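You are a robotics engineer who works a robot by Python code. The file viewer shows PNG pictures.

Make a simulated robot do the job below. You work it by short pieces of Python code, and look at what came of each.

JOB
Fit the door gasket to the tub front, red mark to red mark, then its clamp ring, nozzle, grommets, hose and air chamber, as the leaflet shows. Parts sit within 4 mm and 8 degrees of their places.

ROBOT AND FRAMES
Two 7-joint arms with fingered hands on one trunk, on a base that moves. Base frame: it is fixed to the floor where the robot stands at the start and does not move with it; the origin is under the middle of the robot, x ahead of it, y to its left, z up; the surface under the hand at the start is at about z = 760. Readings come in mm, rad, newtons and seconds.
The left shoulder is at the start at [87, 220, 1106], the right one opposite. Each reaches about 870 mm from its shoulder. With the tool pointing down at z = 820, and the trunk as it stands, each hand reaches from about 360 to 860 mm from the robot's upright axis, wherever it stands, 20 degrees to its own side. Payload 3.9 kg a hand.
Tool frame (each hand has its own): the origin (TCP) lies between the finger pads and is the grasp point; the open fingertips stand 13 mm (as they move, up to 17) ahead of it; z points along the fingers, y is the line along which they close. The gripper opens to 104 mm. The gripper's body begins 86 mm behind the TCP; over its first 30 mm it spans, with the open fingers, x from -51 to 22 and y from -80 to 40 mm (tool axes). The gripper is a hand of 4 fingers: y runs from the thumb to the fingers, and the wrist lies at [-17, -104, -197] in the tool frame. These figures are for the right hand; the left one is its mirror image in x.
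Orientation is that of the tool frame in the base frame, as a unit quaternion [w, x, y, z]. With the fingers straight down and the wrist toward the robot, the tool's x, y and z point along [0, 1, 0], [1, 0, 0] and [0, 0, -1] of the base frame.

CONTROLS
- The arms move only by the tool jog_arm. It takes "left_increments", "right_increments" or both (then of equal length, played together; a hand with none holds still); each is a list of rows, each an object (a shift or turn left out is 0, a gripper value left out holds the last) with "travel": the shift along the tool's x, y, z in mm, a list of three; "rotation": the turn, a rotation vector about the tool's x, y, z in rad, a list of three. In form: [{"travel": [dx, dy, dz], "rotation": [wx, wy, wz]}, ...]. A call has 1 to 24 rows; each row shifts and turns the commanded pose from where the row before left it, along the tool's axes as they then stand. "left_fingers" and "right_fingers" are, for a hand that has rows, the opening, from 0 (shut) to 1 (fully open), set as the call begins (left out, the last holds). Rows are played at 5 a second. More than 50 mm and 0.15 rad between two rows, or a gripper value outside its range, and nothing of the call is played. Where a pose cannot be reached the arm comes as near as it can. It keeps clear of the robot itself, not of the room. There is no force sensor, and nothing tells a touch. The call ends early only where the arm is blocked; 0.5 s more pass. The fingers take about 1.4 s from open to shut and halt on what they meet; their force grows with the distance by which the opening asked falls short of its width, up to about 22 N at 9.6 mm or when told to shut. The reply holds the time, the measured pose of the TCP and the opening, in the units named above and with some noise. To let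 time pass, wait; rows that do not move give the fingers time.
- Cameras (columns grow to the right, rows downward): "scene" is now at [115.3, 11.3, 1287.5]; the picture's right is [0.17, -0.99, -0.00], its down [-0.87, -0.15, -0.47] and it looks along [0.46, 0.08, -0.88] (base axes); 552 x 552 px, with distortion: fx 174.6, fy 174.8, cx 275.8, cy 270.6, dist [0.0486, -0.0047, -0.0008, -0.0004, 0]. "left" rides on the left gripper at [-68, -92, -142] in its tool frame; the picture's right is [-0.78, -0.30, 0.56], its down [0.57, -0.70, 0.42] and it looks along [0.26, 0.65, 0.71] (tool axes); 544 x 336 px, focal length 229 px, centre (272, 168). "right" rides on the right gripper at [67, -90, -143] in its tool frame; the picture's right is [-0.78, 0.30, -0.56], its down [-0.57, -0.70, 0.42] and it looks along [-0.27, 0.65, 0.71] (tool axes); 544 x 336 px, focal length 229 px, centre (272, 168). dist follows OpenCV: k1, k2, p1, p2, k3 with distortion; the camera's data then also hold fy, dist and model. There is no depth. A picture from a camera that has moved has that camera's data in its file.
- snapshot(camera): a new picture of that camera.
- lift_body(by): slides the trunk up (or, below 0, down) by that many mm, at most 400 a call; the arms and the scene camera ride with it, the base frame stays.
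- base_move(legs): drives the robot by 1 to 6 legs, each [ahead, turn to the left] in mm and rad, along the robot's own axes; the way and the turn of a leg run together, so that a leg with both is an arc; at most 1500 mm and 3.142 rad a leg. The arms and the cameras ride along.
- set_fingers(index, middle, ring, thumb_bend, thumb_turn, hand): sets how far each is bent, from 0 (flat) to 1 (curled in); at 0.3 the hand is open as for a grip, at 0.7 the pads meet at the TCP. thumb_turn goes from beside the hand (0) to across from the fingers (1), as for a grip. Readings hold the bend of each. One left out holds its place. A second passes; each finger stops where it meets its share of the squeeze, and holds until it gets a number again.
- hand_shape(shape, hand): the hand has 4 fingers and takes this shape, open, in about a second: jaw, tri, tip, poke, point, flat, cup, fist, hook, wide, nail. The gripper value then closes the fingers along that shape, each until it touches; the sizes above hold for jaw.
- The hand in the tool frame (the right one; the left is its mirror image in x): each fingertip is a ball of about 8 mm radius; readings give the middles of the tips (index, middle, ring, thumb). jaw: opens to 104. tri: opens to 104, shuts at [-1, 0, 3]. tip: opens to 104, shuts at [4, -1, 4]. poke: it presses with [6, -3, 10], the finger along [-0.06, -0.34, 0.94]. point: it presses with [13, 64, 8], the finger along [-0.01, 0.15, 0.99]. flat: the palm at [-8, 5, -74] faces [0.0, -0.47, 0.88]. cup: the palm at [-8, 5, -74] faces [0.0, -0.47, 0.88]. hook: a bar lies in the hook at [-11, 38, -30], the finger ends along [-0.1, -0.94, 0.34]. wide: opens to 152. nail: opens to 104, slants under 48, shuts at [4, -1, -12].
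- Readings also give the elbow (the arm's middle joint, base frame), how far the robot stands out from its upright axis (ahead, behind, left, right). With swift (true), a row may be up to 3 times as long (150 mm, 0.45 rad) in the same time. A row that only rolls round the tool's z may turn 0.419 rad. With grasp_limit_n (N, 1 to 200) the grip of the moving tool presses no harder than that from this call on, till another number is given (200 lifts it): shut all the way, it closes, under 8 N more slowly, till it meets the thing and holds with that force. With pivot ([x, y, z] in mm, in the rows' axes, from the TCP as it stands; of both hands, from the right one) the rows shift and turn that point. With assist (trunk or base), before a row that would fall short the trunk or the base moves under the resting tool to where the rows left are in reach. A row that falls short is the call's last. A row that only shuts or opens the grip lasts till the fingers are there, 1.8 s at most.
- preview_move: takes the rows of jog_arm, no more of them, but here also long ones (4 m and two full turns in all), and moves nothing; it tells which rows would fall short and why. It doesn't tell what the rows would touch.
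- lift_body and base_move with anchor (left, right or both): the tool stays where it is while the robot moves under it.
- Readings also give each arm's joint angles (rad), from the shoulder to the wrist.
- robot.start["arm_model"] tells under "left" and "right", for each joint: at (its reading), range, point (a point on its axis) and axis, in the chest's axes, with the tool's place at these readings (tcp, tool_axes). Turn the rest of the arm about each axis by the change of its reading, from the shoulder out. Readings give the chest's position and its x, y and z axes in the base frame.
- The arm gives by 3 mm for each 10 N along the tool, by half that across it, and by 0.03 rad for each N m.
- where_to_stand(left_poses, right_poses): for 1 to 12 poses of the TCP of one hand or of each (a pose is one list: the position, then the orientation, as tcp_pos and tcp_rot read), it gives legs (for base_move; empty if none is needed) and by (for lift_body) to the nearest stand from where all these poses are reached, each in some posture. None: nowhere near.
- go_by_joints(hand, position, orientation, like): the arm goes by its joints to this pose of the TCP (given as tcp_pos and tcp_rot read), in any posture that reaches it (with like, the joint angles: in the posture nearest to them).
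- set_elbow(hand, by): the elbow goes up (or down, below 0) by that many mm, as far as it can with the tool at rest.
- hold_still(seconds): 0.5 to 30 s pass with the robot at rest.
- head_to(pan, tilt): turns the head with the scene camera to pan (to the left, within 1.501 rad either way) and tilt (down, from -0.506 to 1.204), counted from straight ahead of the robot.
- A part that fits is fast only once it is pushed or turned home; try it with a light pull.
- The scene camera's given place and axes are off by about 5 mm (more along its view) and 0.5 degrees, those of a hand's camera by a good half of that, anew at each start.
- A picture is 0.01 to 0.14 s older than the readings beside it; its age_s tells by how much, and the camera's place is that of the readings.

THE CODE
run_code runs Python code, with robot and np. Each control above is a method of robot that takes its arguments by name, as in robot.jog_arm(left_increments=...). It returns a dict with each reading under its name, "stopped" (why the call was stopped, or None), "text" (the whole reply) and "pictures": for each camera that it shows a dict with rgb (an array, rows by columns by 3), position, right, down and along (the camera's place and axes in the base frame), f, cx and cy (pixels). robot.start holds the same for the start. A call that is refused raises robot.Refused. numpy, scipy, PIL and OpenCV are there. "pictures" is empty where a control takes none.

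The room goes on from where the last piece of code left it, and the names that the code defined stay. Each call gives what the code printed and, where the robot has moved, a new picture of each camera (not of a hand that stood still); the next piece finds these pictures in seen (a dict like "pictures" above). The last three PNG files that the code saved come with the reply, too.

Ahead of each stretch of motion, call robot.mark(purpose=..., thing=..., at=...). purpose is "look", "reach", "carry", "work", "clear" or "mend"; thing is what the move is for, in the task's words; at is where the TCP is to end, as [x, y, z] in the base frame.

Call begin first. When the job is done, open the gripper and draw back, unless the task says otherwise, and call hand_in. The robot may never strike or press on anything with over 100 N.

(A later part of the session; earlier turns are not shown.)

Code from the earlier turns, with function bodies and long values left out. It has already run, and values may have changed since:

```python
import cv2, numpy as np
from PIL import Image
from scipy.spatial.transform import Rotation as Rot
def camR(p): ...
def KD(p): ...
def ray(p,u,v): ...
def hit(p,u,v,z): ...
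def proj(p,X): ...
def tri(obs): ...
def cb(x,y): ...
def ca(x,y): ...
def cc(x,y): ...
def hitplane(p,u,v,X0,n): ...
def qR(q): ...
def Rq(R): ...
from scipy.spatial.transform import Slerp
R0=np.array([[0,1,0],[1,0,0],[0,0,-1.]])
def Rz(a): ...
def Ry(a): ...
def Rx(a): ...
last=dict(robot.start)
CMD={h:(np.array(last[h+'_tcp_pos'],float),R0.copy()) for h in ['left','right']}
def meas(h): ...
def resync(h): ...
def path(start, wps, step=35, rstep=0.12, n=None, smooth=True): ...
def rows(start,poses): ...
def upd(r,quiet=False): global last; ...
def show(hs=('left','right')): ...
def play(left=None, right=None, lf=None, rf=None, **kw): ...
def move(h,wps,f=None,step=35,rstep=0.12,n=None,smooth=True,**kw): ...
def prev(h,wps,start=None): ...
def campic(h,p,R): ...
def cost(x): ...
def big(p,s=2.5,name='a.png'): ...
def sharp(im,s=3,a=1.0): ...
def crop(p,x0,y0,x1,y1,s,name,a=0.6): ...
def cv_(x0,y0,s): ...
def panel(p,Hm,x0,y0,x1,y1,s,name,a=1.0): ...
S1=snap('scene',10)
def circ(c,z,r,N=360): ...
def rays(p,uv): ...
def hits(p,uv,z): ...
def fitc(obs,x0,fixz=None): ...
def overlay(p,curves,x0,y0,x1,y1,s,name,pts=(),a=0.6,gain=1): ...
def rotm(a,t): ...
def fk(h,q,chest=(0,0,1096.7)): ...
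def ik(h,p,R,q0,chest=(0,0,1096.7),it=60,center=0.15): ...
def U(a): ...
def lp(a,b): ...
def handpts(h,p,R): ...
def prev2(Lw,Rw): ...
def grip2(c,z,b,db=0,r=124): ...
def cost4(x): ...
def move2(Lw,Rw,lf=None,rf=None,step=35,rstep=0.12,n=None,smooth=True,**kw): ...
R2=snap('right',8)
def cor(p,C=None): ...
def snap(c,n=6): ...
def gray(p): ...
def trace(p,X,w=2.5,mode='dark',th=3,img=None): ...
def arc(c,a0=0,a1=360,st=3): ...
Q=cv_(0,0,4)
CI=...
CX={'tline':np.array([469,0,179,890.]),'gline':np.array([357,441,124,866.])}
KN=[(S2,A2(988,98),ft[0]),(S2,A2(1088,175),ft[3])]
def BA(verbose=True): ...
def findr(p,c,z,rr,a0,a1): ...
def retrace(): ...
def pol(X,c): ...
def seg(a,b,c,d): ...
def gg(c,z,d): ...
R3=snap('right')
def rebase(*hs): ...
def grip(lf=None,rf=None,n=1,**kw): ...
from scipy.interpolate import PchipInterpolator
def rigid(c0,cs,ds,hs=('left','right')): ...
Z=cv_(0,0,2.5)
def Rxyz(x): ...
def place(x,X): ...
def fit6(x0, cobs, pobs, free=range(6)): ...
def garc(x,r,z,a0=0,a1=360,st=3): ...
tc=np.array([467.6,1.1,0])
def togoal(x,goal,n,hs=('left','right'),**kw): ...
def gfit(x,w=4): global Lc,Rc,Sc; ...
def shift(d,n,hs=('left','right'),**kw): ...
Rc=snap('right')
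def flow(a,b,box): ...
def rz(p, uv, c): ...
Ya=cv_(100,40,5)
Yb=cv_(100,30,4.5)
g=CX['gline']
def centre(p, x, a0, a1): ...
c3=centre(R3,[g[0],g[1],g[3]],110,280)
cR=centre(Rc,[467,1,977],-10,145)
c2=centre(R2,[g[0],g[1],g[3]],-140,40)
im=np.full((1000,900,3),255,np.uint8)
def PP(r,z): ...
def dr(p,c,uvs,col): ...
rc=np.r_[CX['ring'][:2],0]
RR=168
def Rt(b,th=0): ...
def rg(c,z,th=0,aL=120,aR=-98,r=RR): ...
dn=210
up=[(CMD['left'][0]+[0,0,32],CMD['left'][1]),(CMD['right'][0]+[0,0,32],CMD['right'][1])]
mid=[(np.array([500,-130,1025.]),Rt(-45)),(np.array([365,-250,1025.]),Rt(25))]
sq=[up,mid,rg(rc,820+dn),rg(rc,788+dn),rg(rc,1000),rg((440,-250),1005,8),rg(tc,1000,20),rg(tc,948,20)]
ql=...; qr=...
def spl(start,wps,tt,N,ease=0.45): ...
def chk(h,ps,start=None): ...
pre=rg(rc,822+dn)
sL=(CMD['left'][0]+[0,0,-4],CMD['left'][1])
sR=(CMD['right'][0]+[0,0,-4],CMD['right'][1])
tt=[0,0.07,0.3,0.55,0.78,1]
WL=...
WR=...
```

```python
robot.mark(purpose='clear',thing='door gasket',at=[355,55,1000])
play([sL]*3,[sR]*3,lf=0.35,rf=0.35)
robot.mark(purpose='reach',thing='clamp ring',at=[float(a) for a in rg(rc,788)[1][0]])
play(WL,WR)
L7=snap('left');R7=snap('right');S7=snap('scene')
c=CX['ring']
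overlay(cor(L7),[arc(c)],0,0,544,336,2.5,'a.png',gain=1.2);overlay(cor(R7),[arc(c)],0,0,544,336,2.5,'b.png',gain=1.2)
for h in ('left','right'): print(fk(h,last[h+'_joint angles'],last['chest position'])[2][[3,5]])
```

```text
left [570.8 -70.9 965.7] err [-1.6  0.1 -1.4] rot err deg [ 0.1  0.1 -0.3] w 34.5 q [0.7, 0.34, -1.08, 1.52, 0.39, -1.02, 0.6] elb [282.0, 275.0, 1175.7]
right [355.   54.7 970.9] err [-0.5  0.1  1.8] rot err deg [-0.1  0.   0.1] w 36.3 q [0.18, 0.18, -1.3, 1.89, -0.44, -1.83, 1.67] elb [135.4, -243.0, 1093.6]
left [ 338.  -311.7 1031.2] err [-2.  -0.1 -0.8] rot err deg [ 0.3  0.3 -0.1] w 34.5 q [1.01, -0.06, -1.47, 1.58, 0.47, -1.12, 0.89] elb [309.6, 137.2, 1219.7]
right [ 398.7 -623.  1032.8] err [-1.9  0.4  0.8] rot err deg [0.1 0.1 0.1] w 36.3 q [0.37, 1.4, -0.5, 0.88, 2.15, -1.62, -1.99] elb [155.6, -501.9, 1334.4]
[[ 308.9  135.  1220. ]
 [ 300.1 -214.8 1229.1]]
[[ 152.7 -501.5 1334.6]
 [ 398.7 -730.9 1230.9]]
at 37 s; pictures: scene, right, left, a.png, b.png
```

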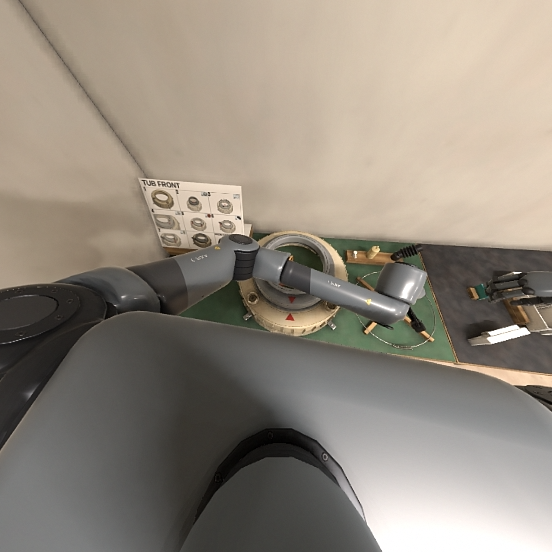

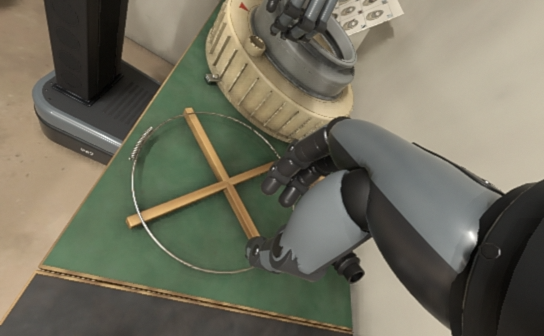

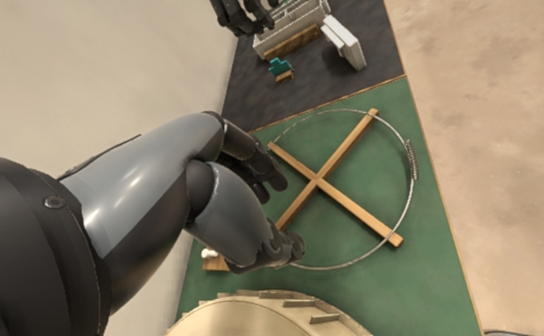

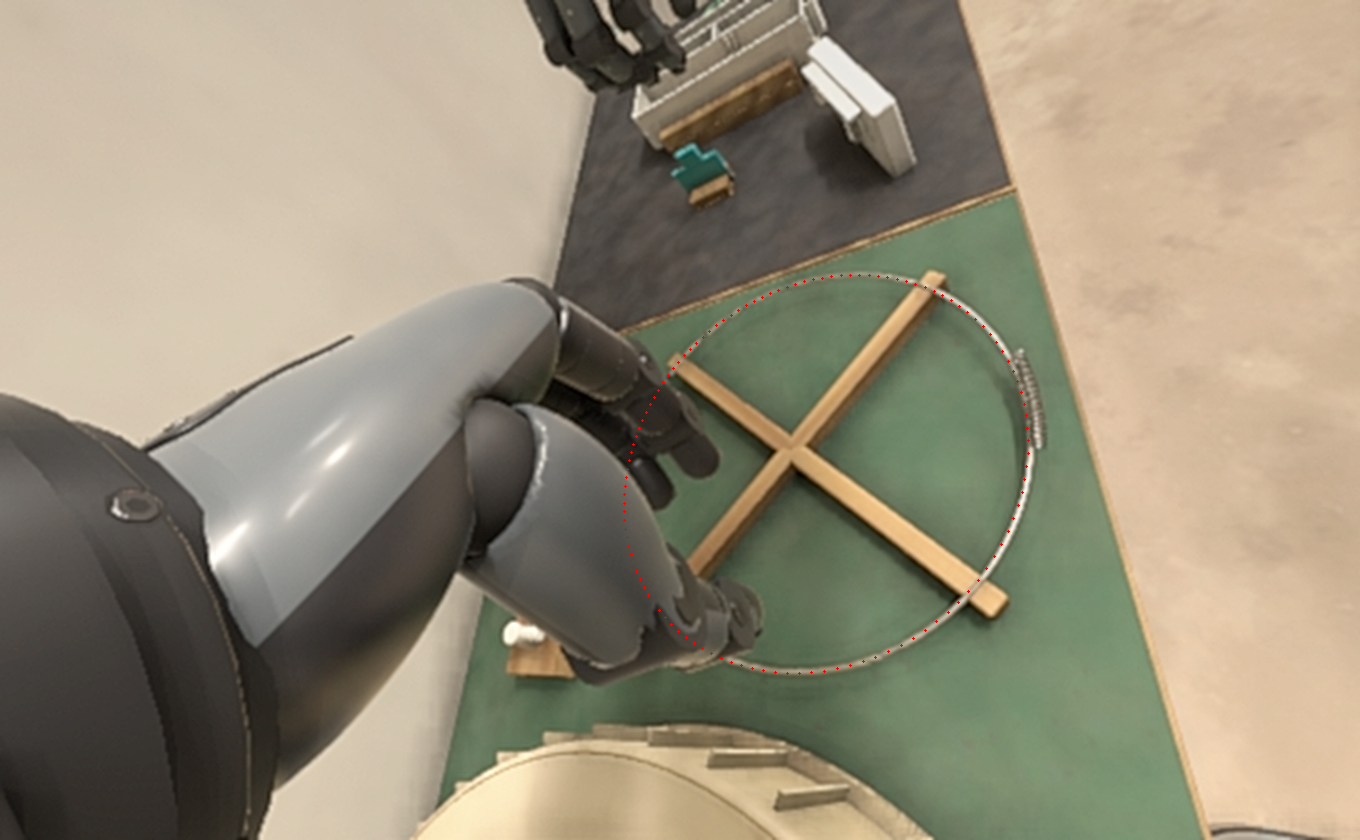

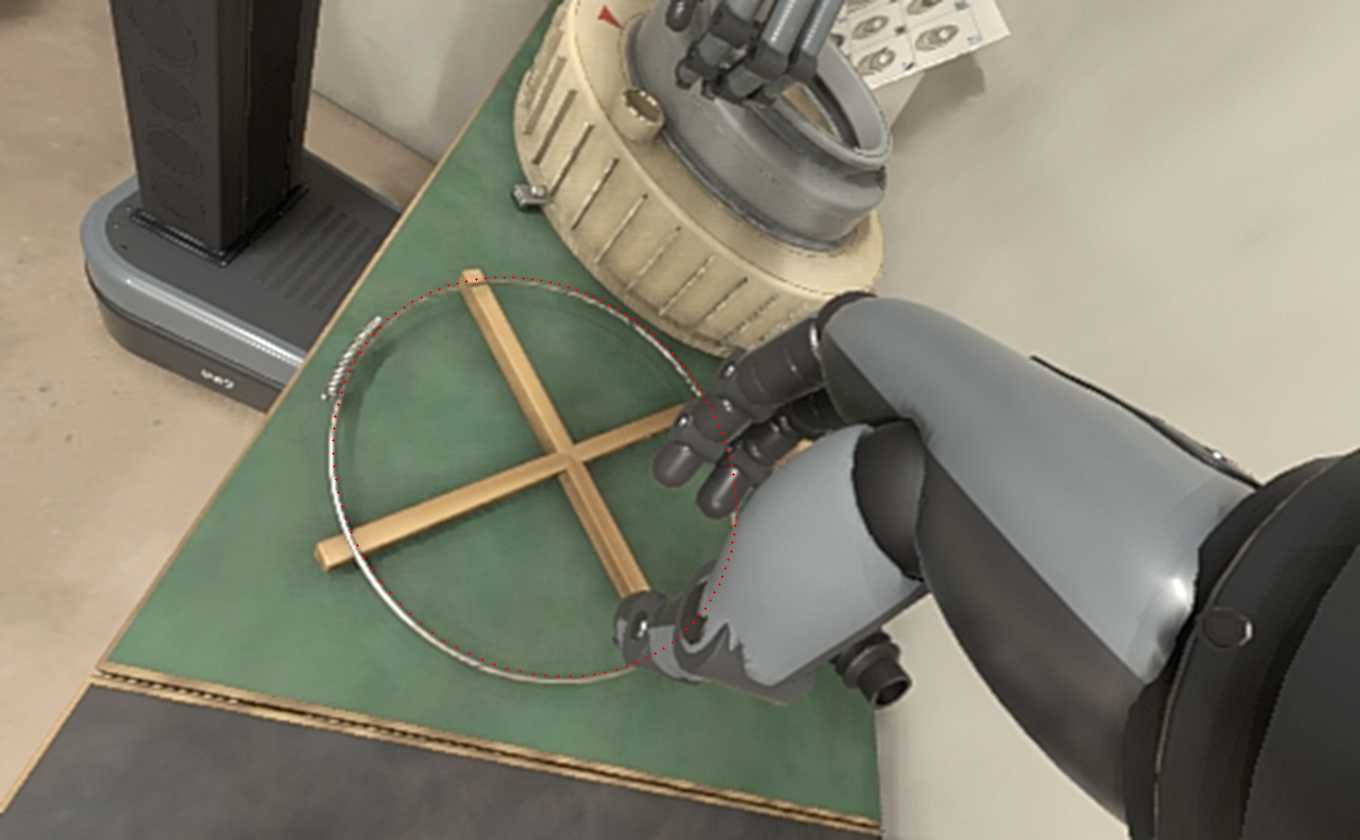

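```python
upd(robot.set_elbow(hand='left',by=130));show(['left'])
def gclear(pts):
    prof=np.array([[117,977],[136,977],[136,968],[163,942],[165,890],[236,881]]);
    out=[]
    for X in pts:
        r_=np.linalg.norm(X[:2]-tc[:2]);out.append(np.min(np.hypot(prof[:,0]-r_,prof[:,1]-X[2])))
    return round(float(min(out)),1)
pl=fk('left',last['left_joint angles'],last['chest position'])[2]
s_=np.linspace(0,1,30)[:,None]
print(pl[[3,5]],gclear(pl[3]+(pl[5]-pl[3])*s_-[0,0,244]))
c=CX['ring']
CI['ring']+=[(L7,trace(L7,np.r_[arc(c,70,170),arc(c,205,310)],2.5,'bright')),(R7,trace(R7,np.r_[arc(c,75,170),arc(c,205,300)],2.5,'bright'))]
BA()
```

```text
left [ 338.  -311.8 1031. ] err [-2.  -0.2 -1. ] rot err deg [ 0.2  0.2 -0.2] w 34.5 q [1.52, -0.0, -1.75, 1.62, 0.7, -0.84, 1.33] elb [357.6, 116.0, 1343.3]
[[ 357.   113.4 1342.8]
 [ 301.2 -213.4 1227.6]] 60.9
{'scene': [2.43, 6.24, -1.78, -0.33, -0.35, 0.38], 'left': [-4.36, 1.06, -1.28, 0.33, -0.05, 0.03], 'right': [-1.48, -1.93, -2.32, -0.11, 0.17, -0.33]}
{'tmark': [287.9, -12.5, 882.2], 'gmark': [457.0, 322.8, 825.1], 'port': [506.2, 463.7, 841.3], 'gromF': [460.8, 44.9, 785.2], 'sockL': [317.4, 142.9, 907.4], 'lr': [594.7, 392.7, 916.6], 'lbr': [554.8, 250.6, 844.1], 'l57': [583.4, 523.9, 919.3], 'l6': [640.1, 395.1, 990.5], 'blk': [747.1, 259.1, 833.4], 'noz': [661.8, -295.2, 820.8], 'chtip': [668.2, -374.3, 879.4], 'chtop': [668.3, -374.3, 860.3], 'rackNL': [627.0, -265.0, 798.3], 'rackFL': [693.2, -265.7, 786.8], 'rackNR': [649.2, -532.4, 794.3], 'x1': [550.3, -323.2, 781.5], 'x2': [567.5, -572.7, 781.6]}
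{'tline': array([467.5,   0.4, 181.1, 881.3]), 'gline': array([353.6, 449.7, 126.5, 856.1]), 'tout': array([467.6,   1.5, 238. , 880. ]), 'ring': array([ 424.2, -458.5,  168.6,  783.8])}
{'prior': 0.5, 'tmark': 0.3, 'gmark': 0.4, 'port': 1.4, 'gromF': 0.2, 'sockL': 0.7, 'lr': 0.8, 'lbr': 1.6, 'l57': 0.4, 'l6': 1.0, 'blk': 0.5, 'noz': 0.3, 'chtip': 0.7, 'chtop': 0.1, 'rackNL': 0.3, 'rackFL': 0.3, 'rackNR': 0.2, 'x1': 0.6, 'x2': 1.2, ('tline', 0): 0.3, ('tline', 1): 0.3, ('tline', 2): 0.1, ('tline', 3): 0.2, ('tline', 4): 0.3, ('tline', 5): 0.3, ('gline', 0): 0.2, ('gline', 1): 0.2, ('gline', 2): 0.2, ('gline', 3): 0.6, ('gline', 4): 0.2, ('gline', 5): 0.2, ('gline', 6): 0.1, ('ring', 0): 0.2, ('ring', 1): 0.1, ('ring', 2): 0.2, ('ring', 3): 0.2, ('ring', 4): 0.3, ('ring', 5): 1.0, 'kn': 1.1}
at 38 s; pictures: scene
```

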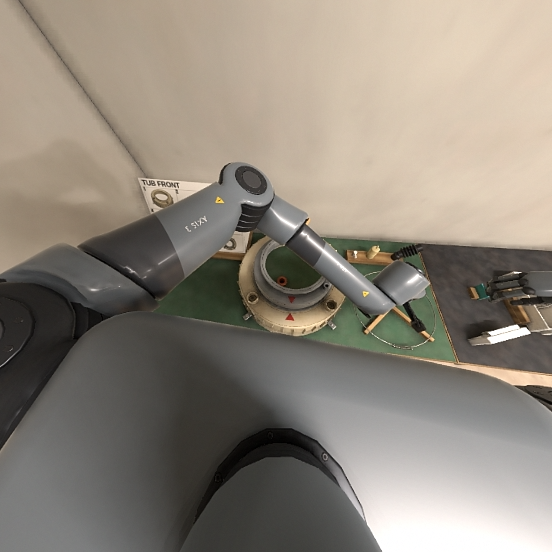

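```python
def lift(by):
    upd(robot.lift_body(by=by))
    for h in CMD: CMD[h]=(CMD[h][0]+[0,0,by],CMD[h][1])
    show();print('chest',last['chest position'])
lift(-220)
L8=snap('left');R8=snap('right');S8=snap('scene')
c=CX['ring']
def tips(h): 
    p,R=meas(h);return p+np.array(last[h+'_fingertips'])@R.T
overlay(cor(L8),[arc(c)],0,0,544,336,2.5,'a.png',gain=1.2,pts=tips('left'));overlay(cor(R8),[arc(c)],0,0,544,336,2.5,'b.png',gain=1.2,pts=tips('right'))
```

```text
left [ 338.6 -311.3  810.7] err [-1.4  0.3 -1.3] rot err deg [ 0.2  0.2 -0.2] w 34.5 q [1.52, -0.01, -1.76, 1.62, 0.7, -0.83, 1.33] elb [356.0, 112.7, 1124.8]
right [ 398.6 -623.4  813. ] err [-2.  0.  1.] rot err deg [0.1 0.1 0.1] w 36.3 q [0.38, 1.4, -0.53, 0.88, 2.17, -1.61, -1.99] elb [153.4, -498.6, 1114.5]
chest [0.4, 0.4, 1160.8]
at 41 s; pictures: scene, right, left, a.png, b.png
```

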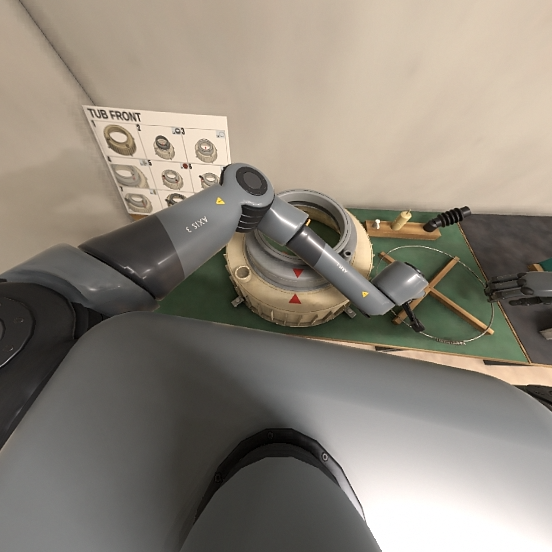

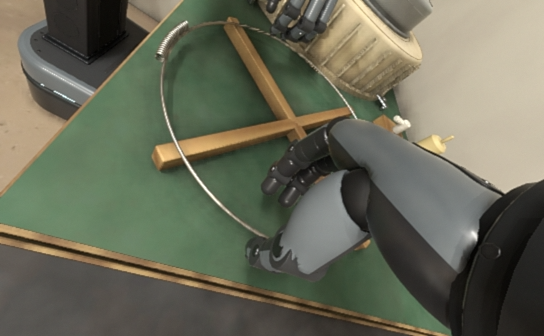

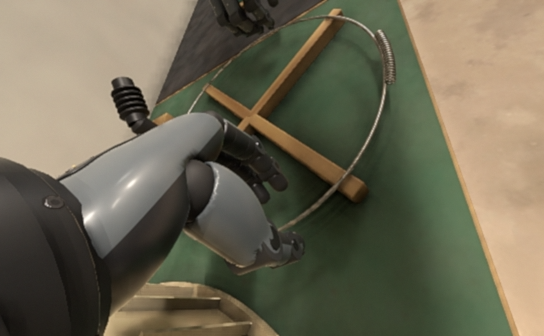

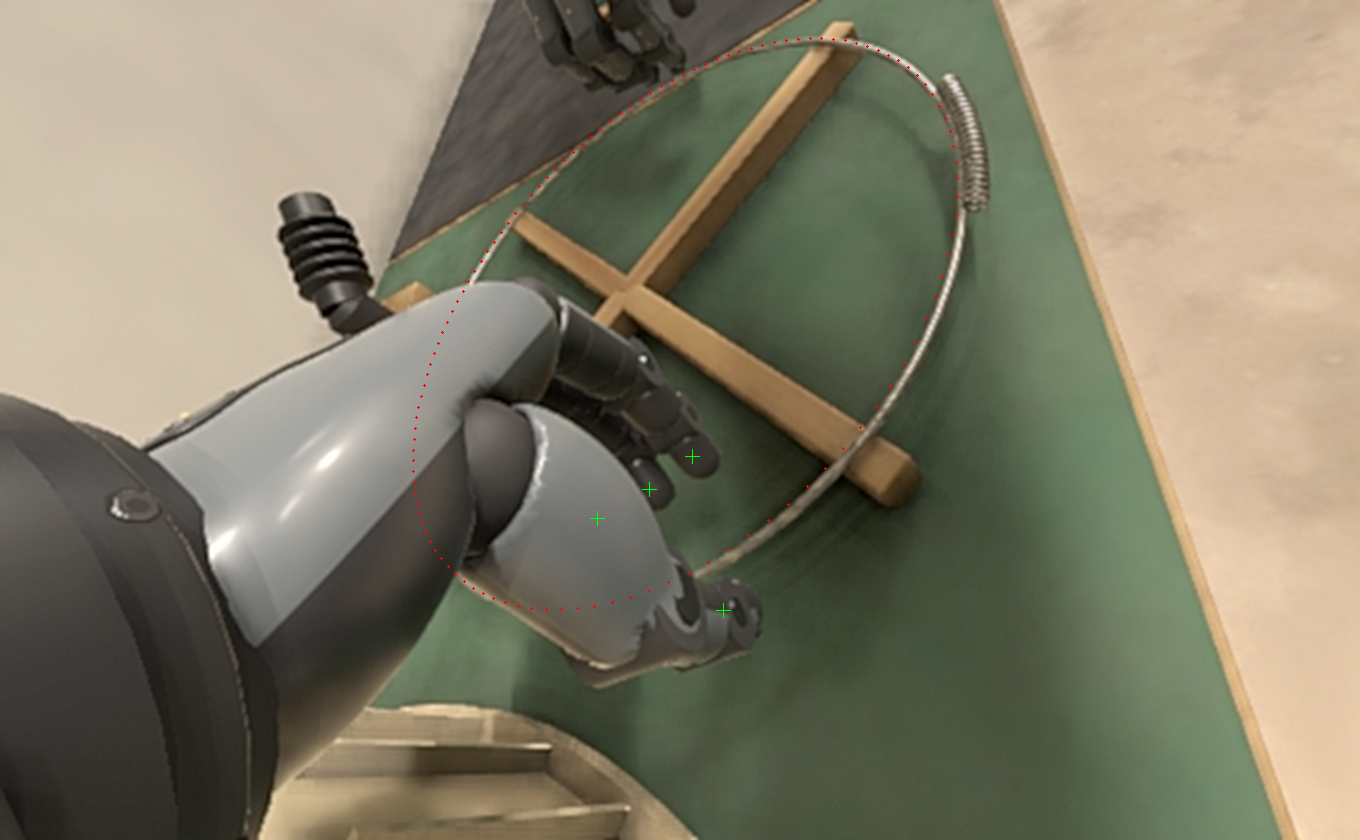

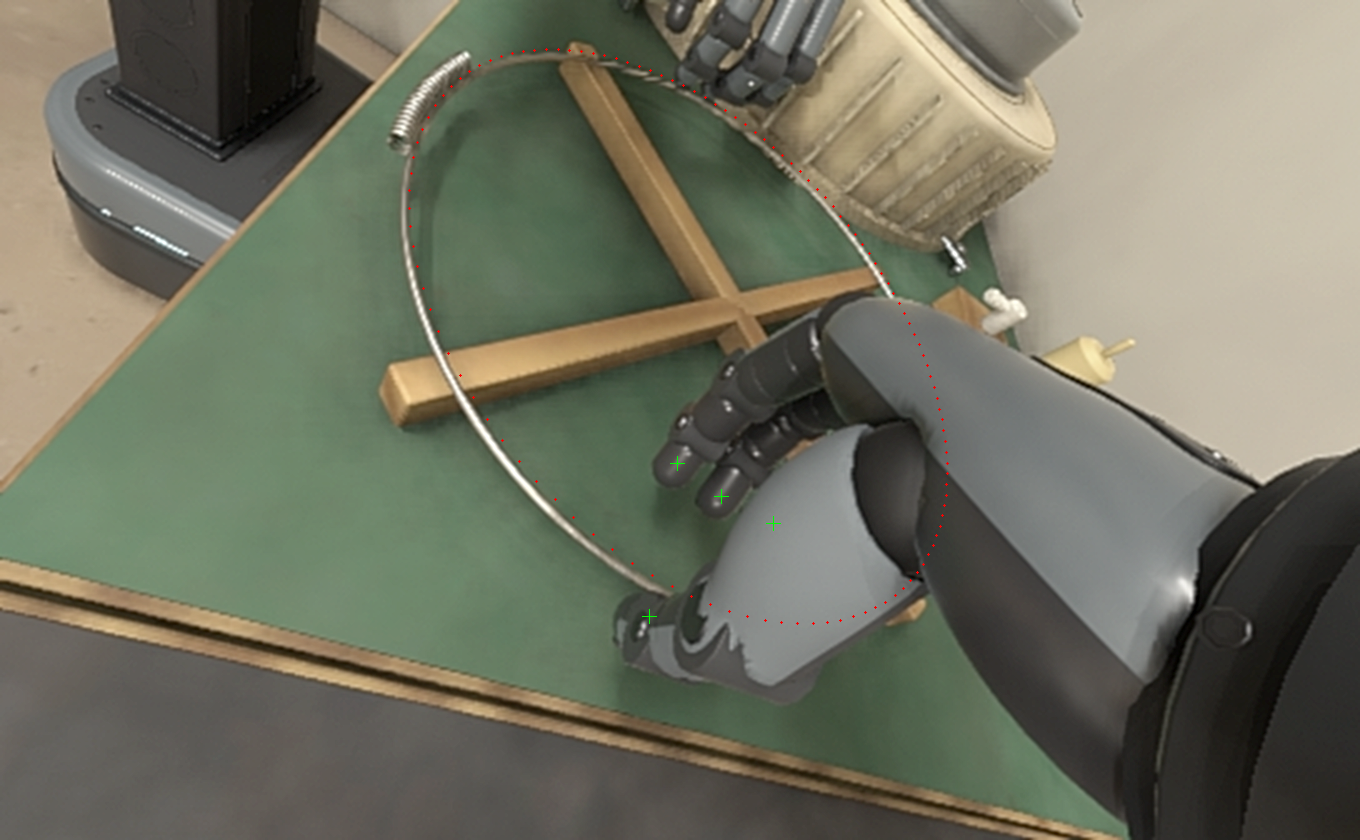

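```python
c=CX['ring'].copy()
def rtrace(p,c,arcs,w=5): return np.concatenate([trace(p,arc(c,a,b,2),w,'bright',6) for a,b in arcs])
tL=rtrace(L8,c,[(116,134),(144,170),(204,224),(234,258),(285,312),(324,334)]);tR=rtrace(R8,c,[(50,72),(122,134),(144,170),(204,224),(236,268)])
print(len(tL),len(tR))
print('both',fitc([(cor(L8),tL),(cor(R8),tR)],c))
for p,t_ in ((L8,tL),(R8,tR)):
    for z in (782,784,786,788): print(p['cam'],fitc([(cor(p),t_)],c,z))
KN+=[(L8,Z(696,456),tips('left')[0]),(L8,Z(654,488),tips('left')[1]),(R8,Z(676,464),tips('right')[0]),(R8,Z(719,496),tips('right')[1])]
CI['ring']+=[(L8,tL),(R8,tR)]
BA()
c=CX['ring']
overlay(cor(L8),[arc(c)],200,0,544,280,3.5,'a.png',gain=1.2,pts=tips('left'));overlay(cor(R8),[arc(c)],120,0,460,280,3.5,'b.png',gain=1.2,pts=tips('right'))
```

```text
63 54
both (array([ 423.9, -460.9,  169.7,  781. ]), 2.04)
left (array([ 422.4, -459.6,  169.5,  782. ]), 2.32)
left (array([ 420.2, -457.3,  167.5,  784. ]), 2.29)
left (array([ 418.1, -455. ,  165.6,  786. ]), 2.27)
left (array([ 415.9, -452.8,  163.6,  788. ]), 2.24)
right (array([ 423.9, -462.4,  168. ,  782. ]), 0.78)
right (array([ 422.6, -465.1,  166.1,  784. ]), 0.78)
right (array([ 421.4, -467.9,  164.2,  786. ]), 0.77)
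right (array([ 420.2, -470.7,  162.2,  788. ]), 0.76)
{'scene': [2.19, 6.43, -1.58, -0.36, -0.39, 0.45], 'left': [-5.21, 0.21, -0.45, 0.15, 0.09, 0.14], 'right': [-0.52, -2.32, -2.41, -0.18, -0.02, -0.32]}
{'tmark': [287.4, -12.2, 881.7], 'gmark': [456.5, 323.2, 825.2], 'port': [505.7, 464.0, 841.4], 'gromF': [460.3, 45.3, 785.0], 'sockL': [317.2, 143.5, 907.2], 'lr': [594.5, 393.0, 916.5], 'lbr': [554.1, 250.9, 844.1], 'l57': [582.9, 524.1, 919.8], 'l6': [640.1, 395.5, 990.1], 'blk': [746.5, 259.2, 833.1], 'noz': [662.3, -295.1, 818.9], 'chtip': [669.1, -374.8, 877.1], 'chtop': [669.2, -374.7, 858.0], 'rackNL': [627.1, -264.4, 797.4], 'rackFL': [693.6, -265.3, 785.1], 'rackNR': [650.0, -533.6, 791.1], 'x1': [550.5, -323.1, 779.6], 'x2': [568.0, -574.0, 778.4]}
{'tline': array([467.2,   1. , 181.3, 880.9]), 'gline': array([353.3, 450.1, 126.4, 856.4]), 'tout': array([467.6,   1.5, 238. , 880. ]), 'ring': array([ 424.3, -459.4,  169.1,  780.6])}
{'prior': 0.6, 'tmark': 0.4, 'gmark': 0.4, 'port': 1.4, 'gromF': 0.3, 'sockL': 0.7, 'lr': 0.8, 'lbr': 1.6, 'l57': 0.4, 'l6': 1.0, 'blk': 0.5, 'noz': 0.2, 'chtip': 0.7, 'chtop': 0.2, 'rackNL': 0.4, 'rackFL': 0.4, 'rackNR': 0.3, 'x1': 0.6, 'x2': 1.2, ('tline', 0): 0.3, ('tline', 1): 0.3, ('tline', 2): 0.2, ('tline', 3): 0.2, ('tline', 4): 0.3, ('tline', 5): 0.2, ('gline', 0): 0.2, ('gline', 1): 0.2, ('gline', 2): 0.3, ('gline', 3): 0.6, ('gline', 4): 0.2, ('gline', 5): 0.2, ('gline', 6): 0.2, ('ring', 0): 0.2, ('ring', 1): 0.1, ('ring', 2): 0.2, ('ring', 3): 0.2, ('ring', 4): 0.3, ('ring', 5): 1.1, ('ring', 6): 1.8, ('ring', 7): 0.7, 'kn': 0.8}
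at 41 s; pictures: a.png, b.png
```

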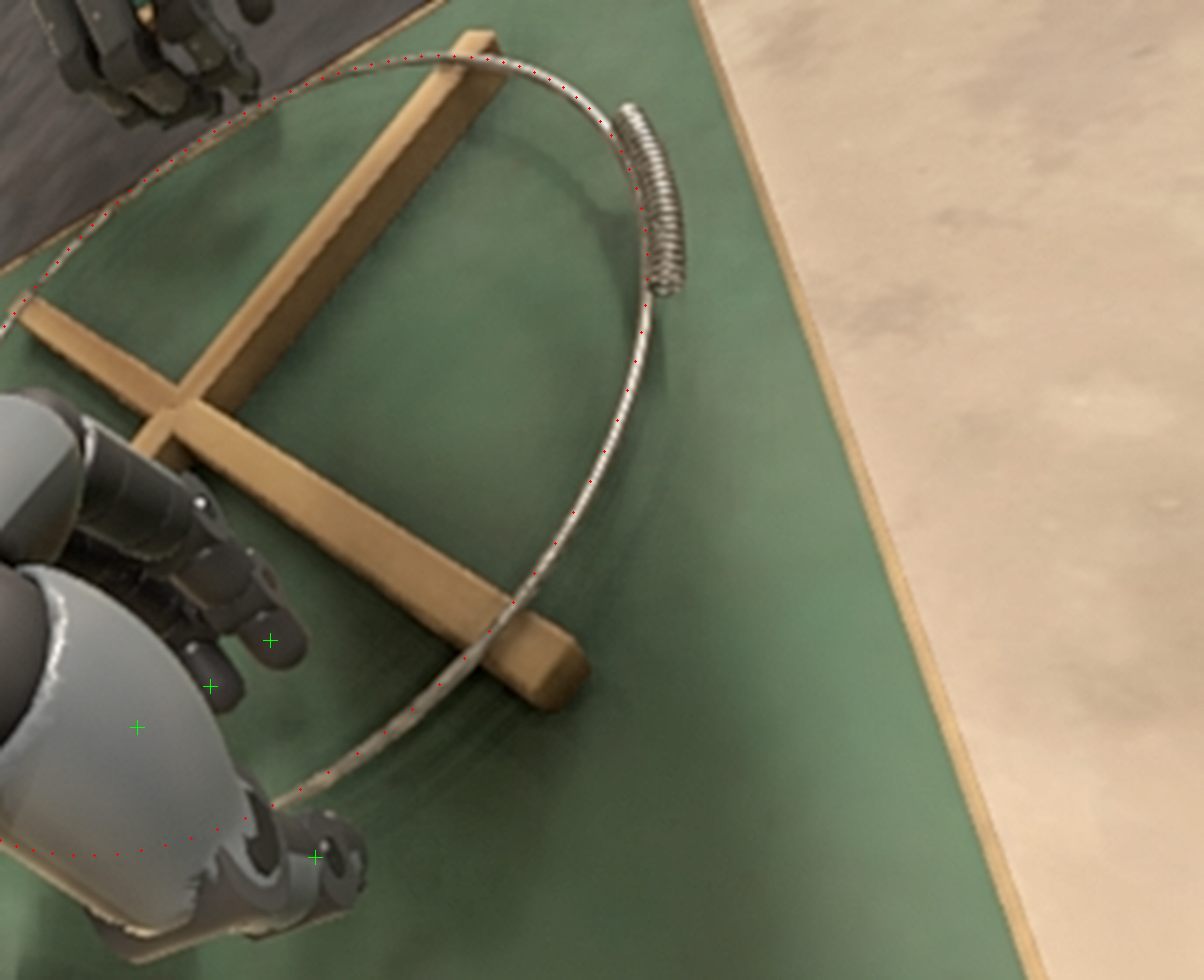

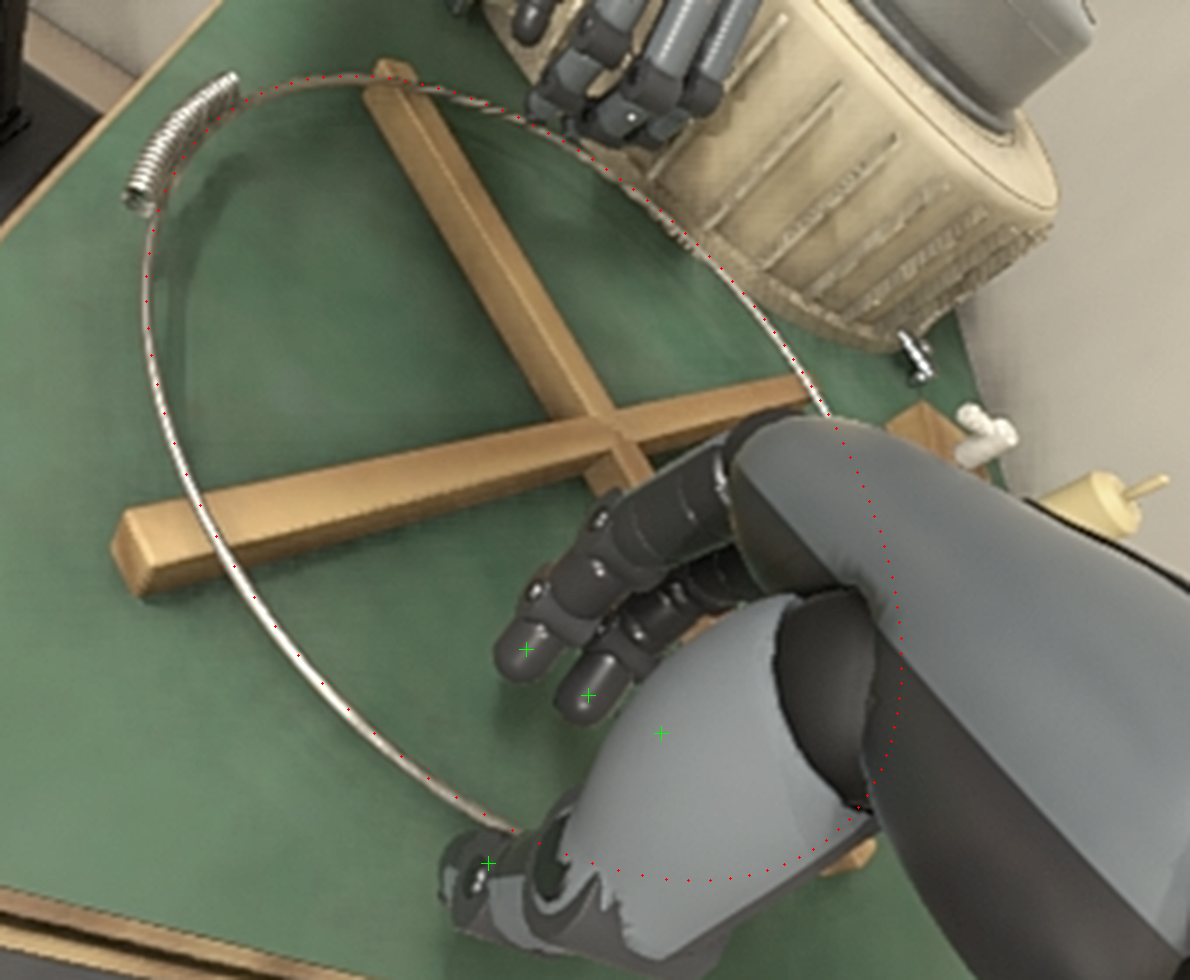

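```python
def goto_meas(h,target):  # commanded pose that brings the measured TCP to target
    return (CMD[h][0]+np.array(target,float)-meas(h)[0],CMD[h][1])
gl=goto_meas('left',[338.6,-312.6,783]);gr=goto_meas('right',[398.6,-627.8,783])
move2([gl],[gr],step=10,smooth=False)
grip(0,0,n=3)
L9=snap('left');R9=snap('right')
crop(L9,200,100,400,300,5,'a.png');crop(R9,150,100,350,300,5,'b.png')
```

```text
left [ 337.5 -313.1  781.4] err [-2.5 -0.2 -2.9] rot err deg [ 0.2  0.2 -0.2] w 34.5 q [1.45, -0.04, -1.78, 1.56, 0.65, -0.82, 1.32] elb [349.7, 111.2, 1102.0]
right [ 398.8 -627.7  782.5] err [-1.8  0.1  0.5] rot err deg [0.1 0.1 0.1] w 36.3 q [0.44, 1.31, -0.55, 0.75, 2.1, -1.63, -2.05] elb [173.0, -491.4, 1092.9]
left [ 337.6 -312.8  781. ] err [-2.4  0.1 -3.3] rot err deg [ 0.2  0.2 -0.2] w 0.1 q [1.45, -0.04, -1.78, 1.56, 0.64, -0.82, 1.32] elb [351.3, 114.5, 1097.9]
[[-7.2, 1.8, 2.9], [11.1, 2.9, 3.0], [29.1, -1.9, -0.8], [1.6, -2.8, 0.6]] [0.71, 0.71, 0.73, 0.72, 1.0]
right [ 398.9 -628.1  782.3] err [-1.7 -0.3  0.3] rot err deg [0.1 0.1 0.1] w 0.0 q [0.44, 1.31, -0.55, 0.75, 2.1, -1.63, -2.06] elb [173.0, -491.4, 1092.9]
[[6.3, 2.0, 3.4], [-11.5, 6.2, 2.0], [-30.0, 7.8, -0.7], [-0.9, -2.3, 0.9]] [0.71, 0.71, 0.7, 0.73, 1.0]
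at 45 s; pictures: scene, right, left, a.png, b.png
```

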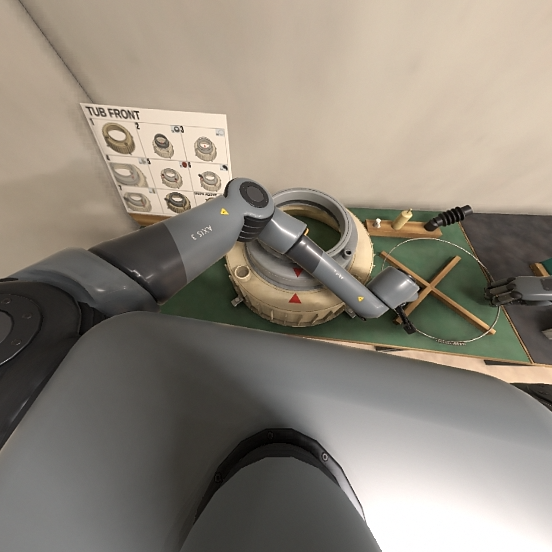

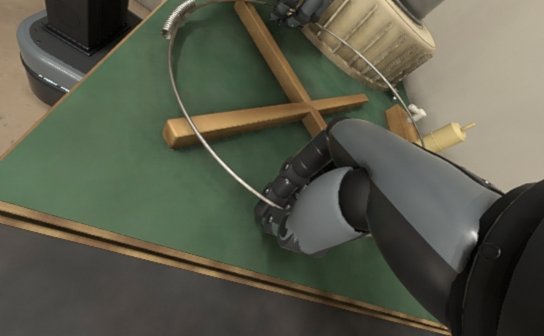

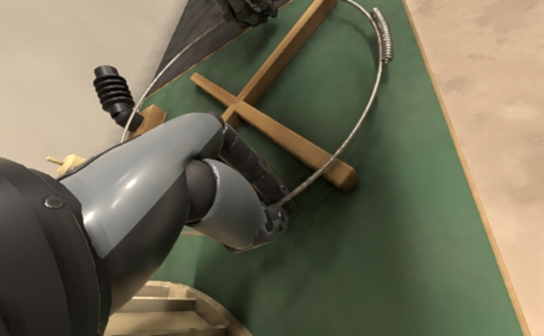

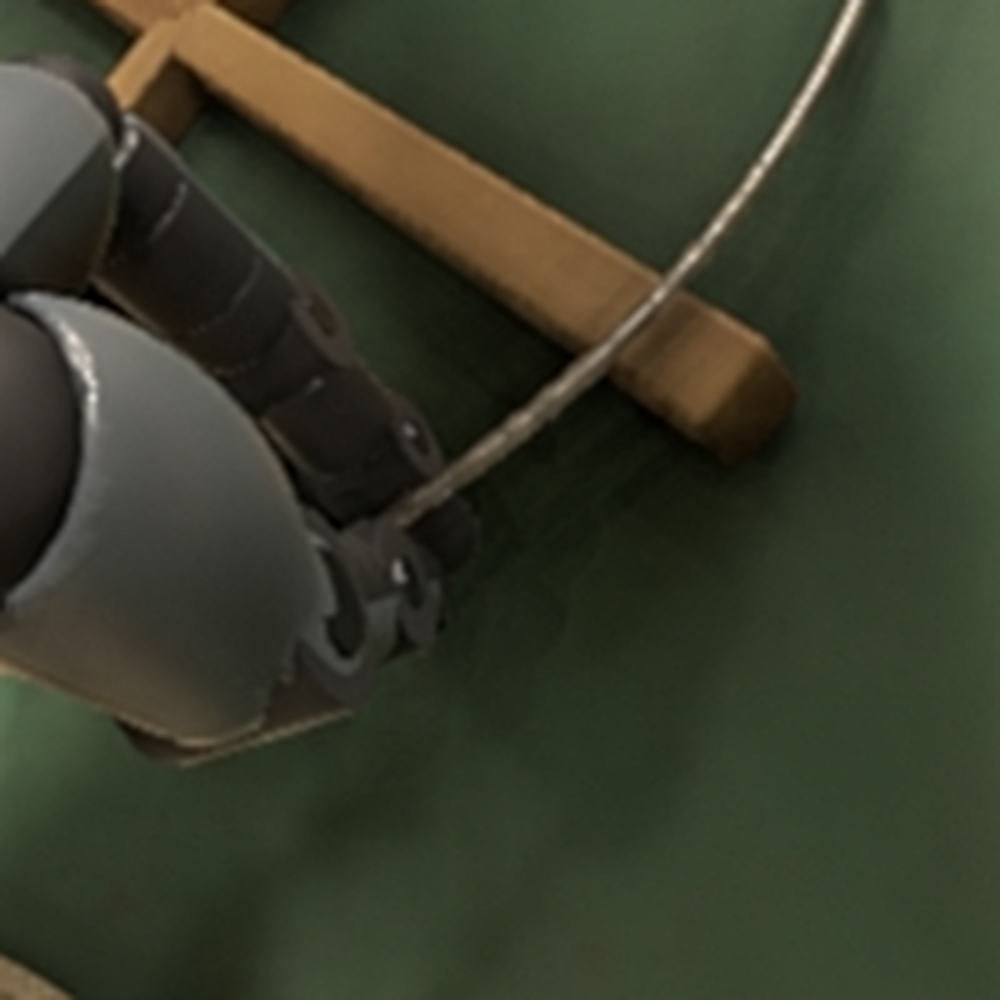

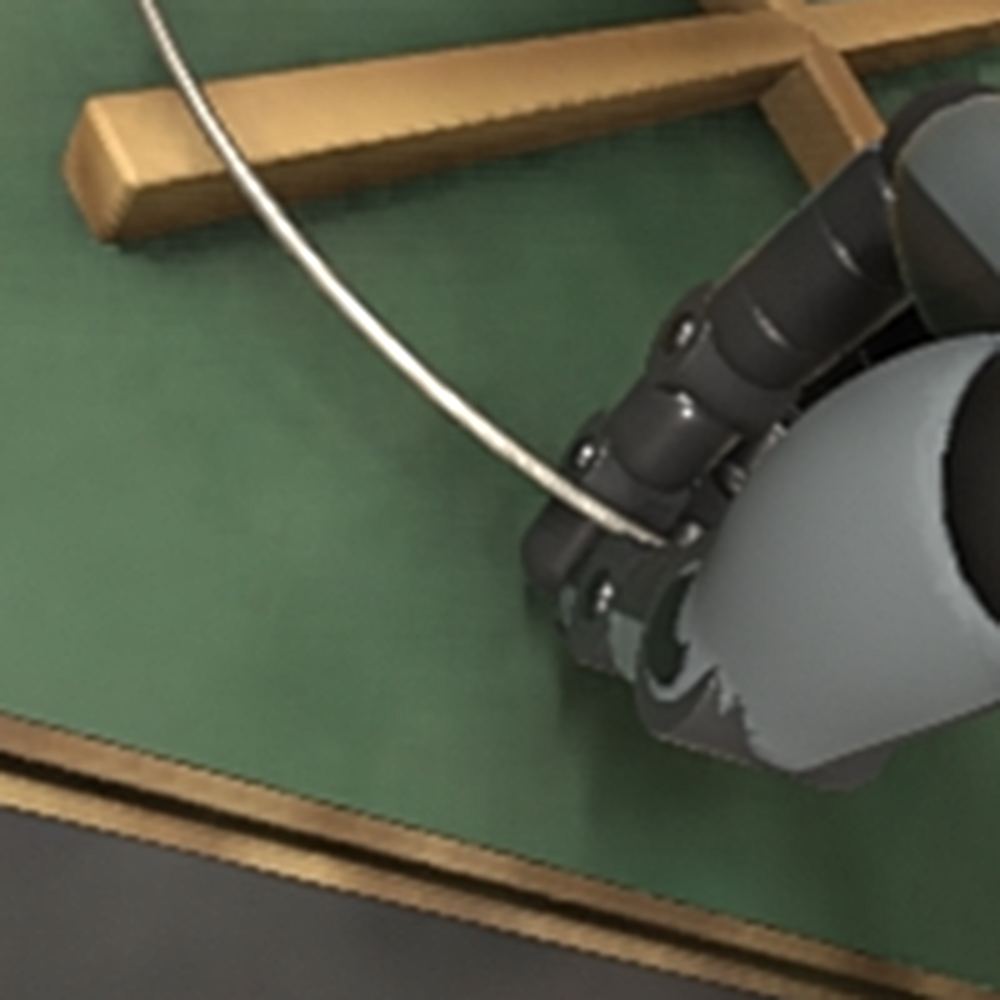

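```python
obL=[(383,75),(371,107),(350,138),(320,173),(290,197),(371,22),(350,3),(210,38),(170,66),(140,103),(124,135)]
obR=[(170,55),(176,93),(193,130),(220,165),(255,193),(272,203),(215,2),(335,37),(370,68),(400,102),(418,135)]
xr,e=fit6([424,-460,790,0,-3,185],[(L9,obL,168.5,0),(R9,obR,168.5,0)],[],range(5));print(xr,e)
def rfit(x,L_,R_,aL,aR,w=3,extra=()):
    x=np.array(x,float)
    for w_ in (w,2):
        cob=[(p,np.concatenate([trace(p,garc(x,168.5,0,a,b,2),w_,'bright',6) for a,b in arcs]),168.5,0) for p,arcs in ((L_,aL),(R_,aR))+tuple(extra)]
        x,e=fit6(x,cob,[],range(5))
    print('ring',x,e,[len(c[1]) for c in cob]);return x
xr=rfit(xr,L9,R9,[(126,170),(204,215),(290,350)],[(10,90),(204,255)])
for h,a in (('left',120),('right',-98)):
    p,R=meas(h);print(h,(garc(xr,168.5,0,a-12,a+13,6)-p)@R)
overlay(cor(L9),[garc(xr,168.5,0)],0,0,544,336,2.5,'a.png');overlay(cor(R9),[garc(xr,168.5,0)],0,0,544,336,2.5,'b.png')
```

```text
[ 420.9 -459.   800.6    1.3   -9.4  185. ] 2.56
ring [ 420.5 -459.8  803.5    1.2   -9.4  185. ] 0.15 [53, 62]
left [[ 33.7   3.9 -17.3]
 [ 16.5   1.3 -14.5]
 [ -1.    0.6 -11.7]
 [-18.4   1.6  -9.1]
 [-35.6   4.6  -6.7]]
right [[ 36.1   5.2  -8.5]
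 [ 18.9   2.3 -11.2]
 [  1.5   1.3 -14. ]
 [-15.9   2.1 -16.9]
 [-33.    4.8 -19.8]]
at 45 s; pictures: a.png, b.png
```

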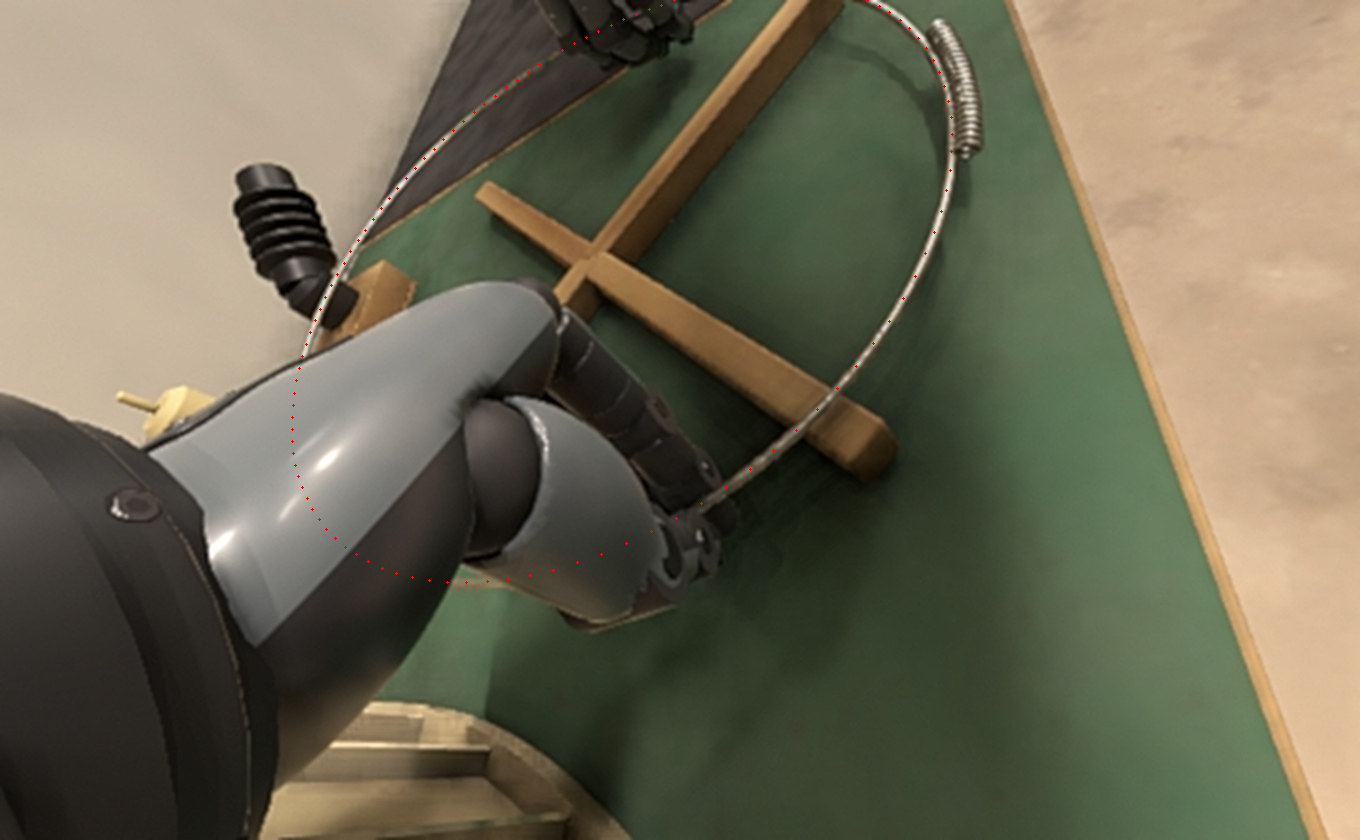

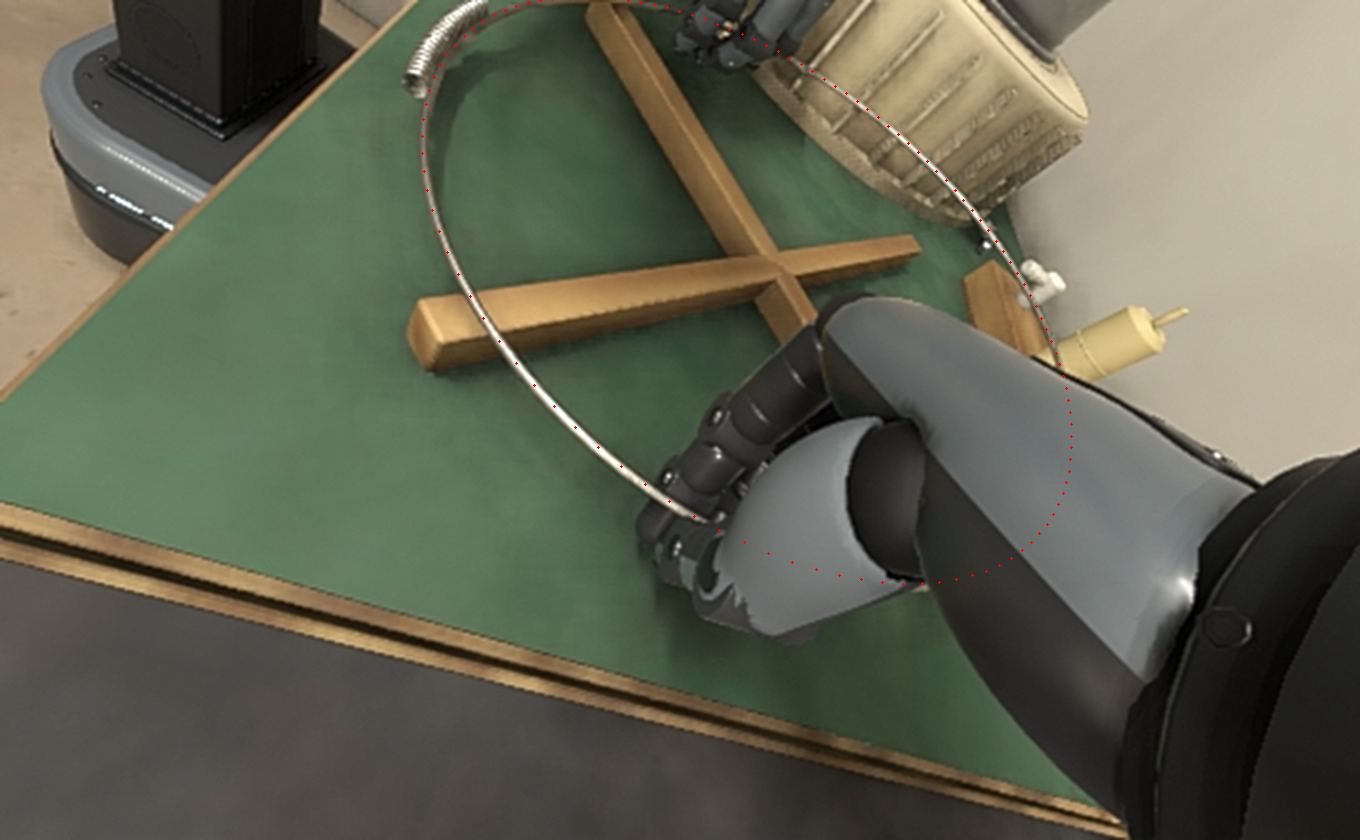

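```python
robot.mark(purpose='carry',thing='clamp ring',at=[444,-166,955])
lift(220)
L10=snap('left');R10=snap('right')
x=xr+[0,0,220,0,0,0]
xr2=rfit(x,L10,R10,[(126,170),(204,215),(290,350)],[(10,90),(204,255)],w=6)
overlay(cor(L10),[garc(xr2,168.5,0)],0,0,544,336,2.5,'a.png');overlay(cor(R10),[garc(xr2,168.5,0)],0,0,544,336,2.5,'b.png')
```

```text
left [ 338.9 -312.4 1001.9] err [-1.1  0.5 -2.4] rot err deg [ 0.2  0.2 -0.2] w 0.1 q [1.44, -0.04, -1.78, 1.56, 0.64, -0.82, 1.32] elb [350.3, 111.4, 1319.8]
right [ 397.6 -626.8 1001.4] err [-3.   1.  -0.6] rot err deg [0.1 0.1 0.1] w 0.0 q [0.44, 1.31, -0.56, 0.74, 2.09, -1.63, -2.06] elb [172.7, -488.3, 1314.5]
chest [-0.1, 0.3, 1377.5]
ring [ 419.8 -460.6 1024.4    1.8  -11.4  185. ] 0.21 [31, 56]
at 48 s; pictures: scene, right, left, a.png, b.png
```

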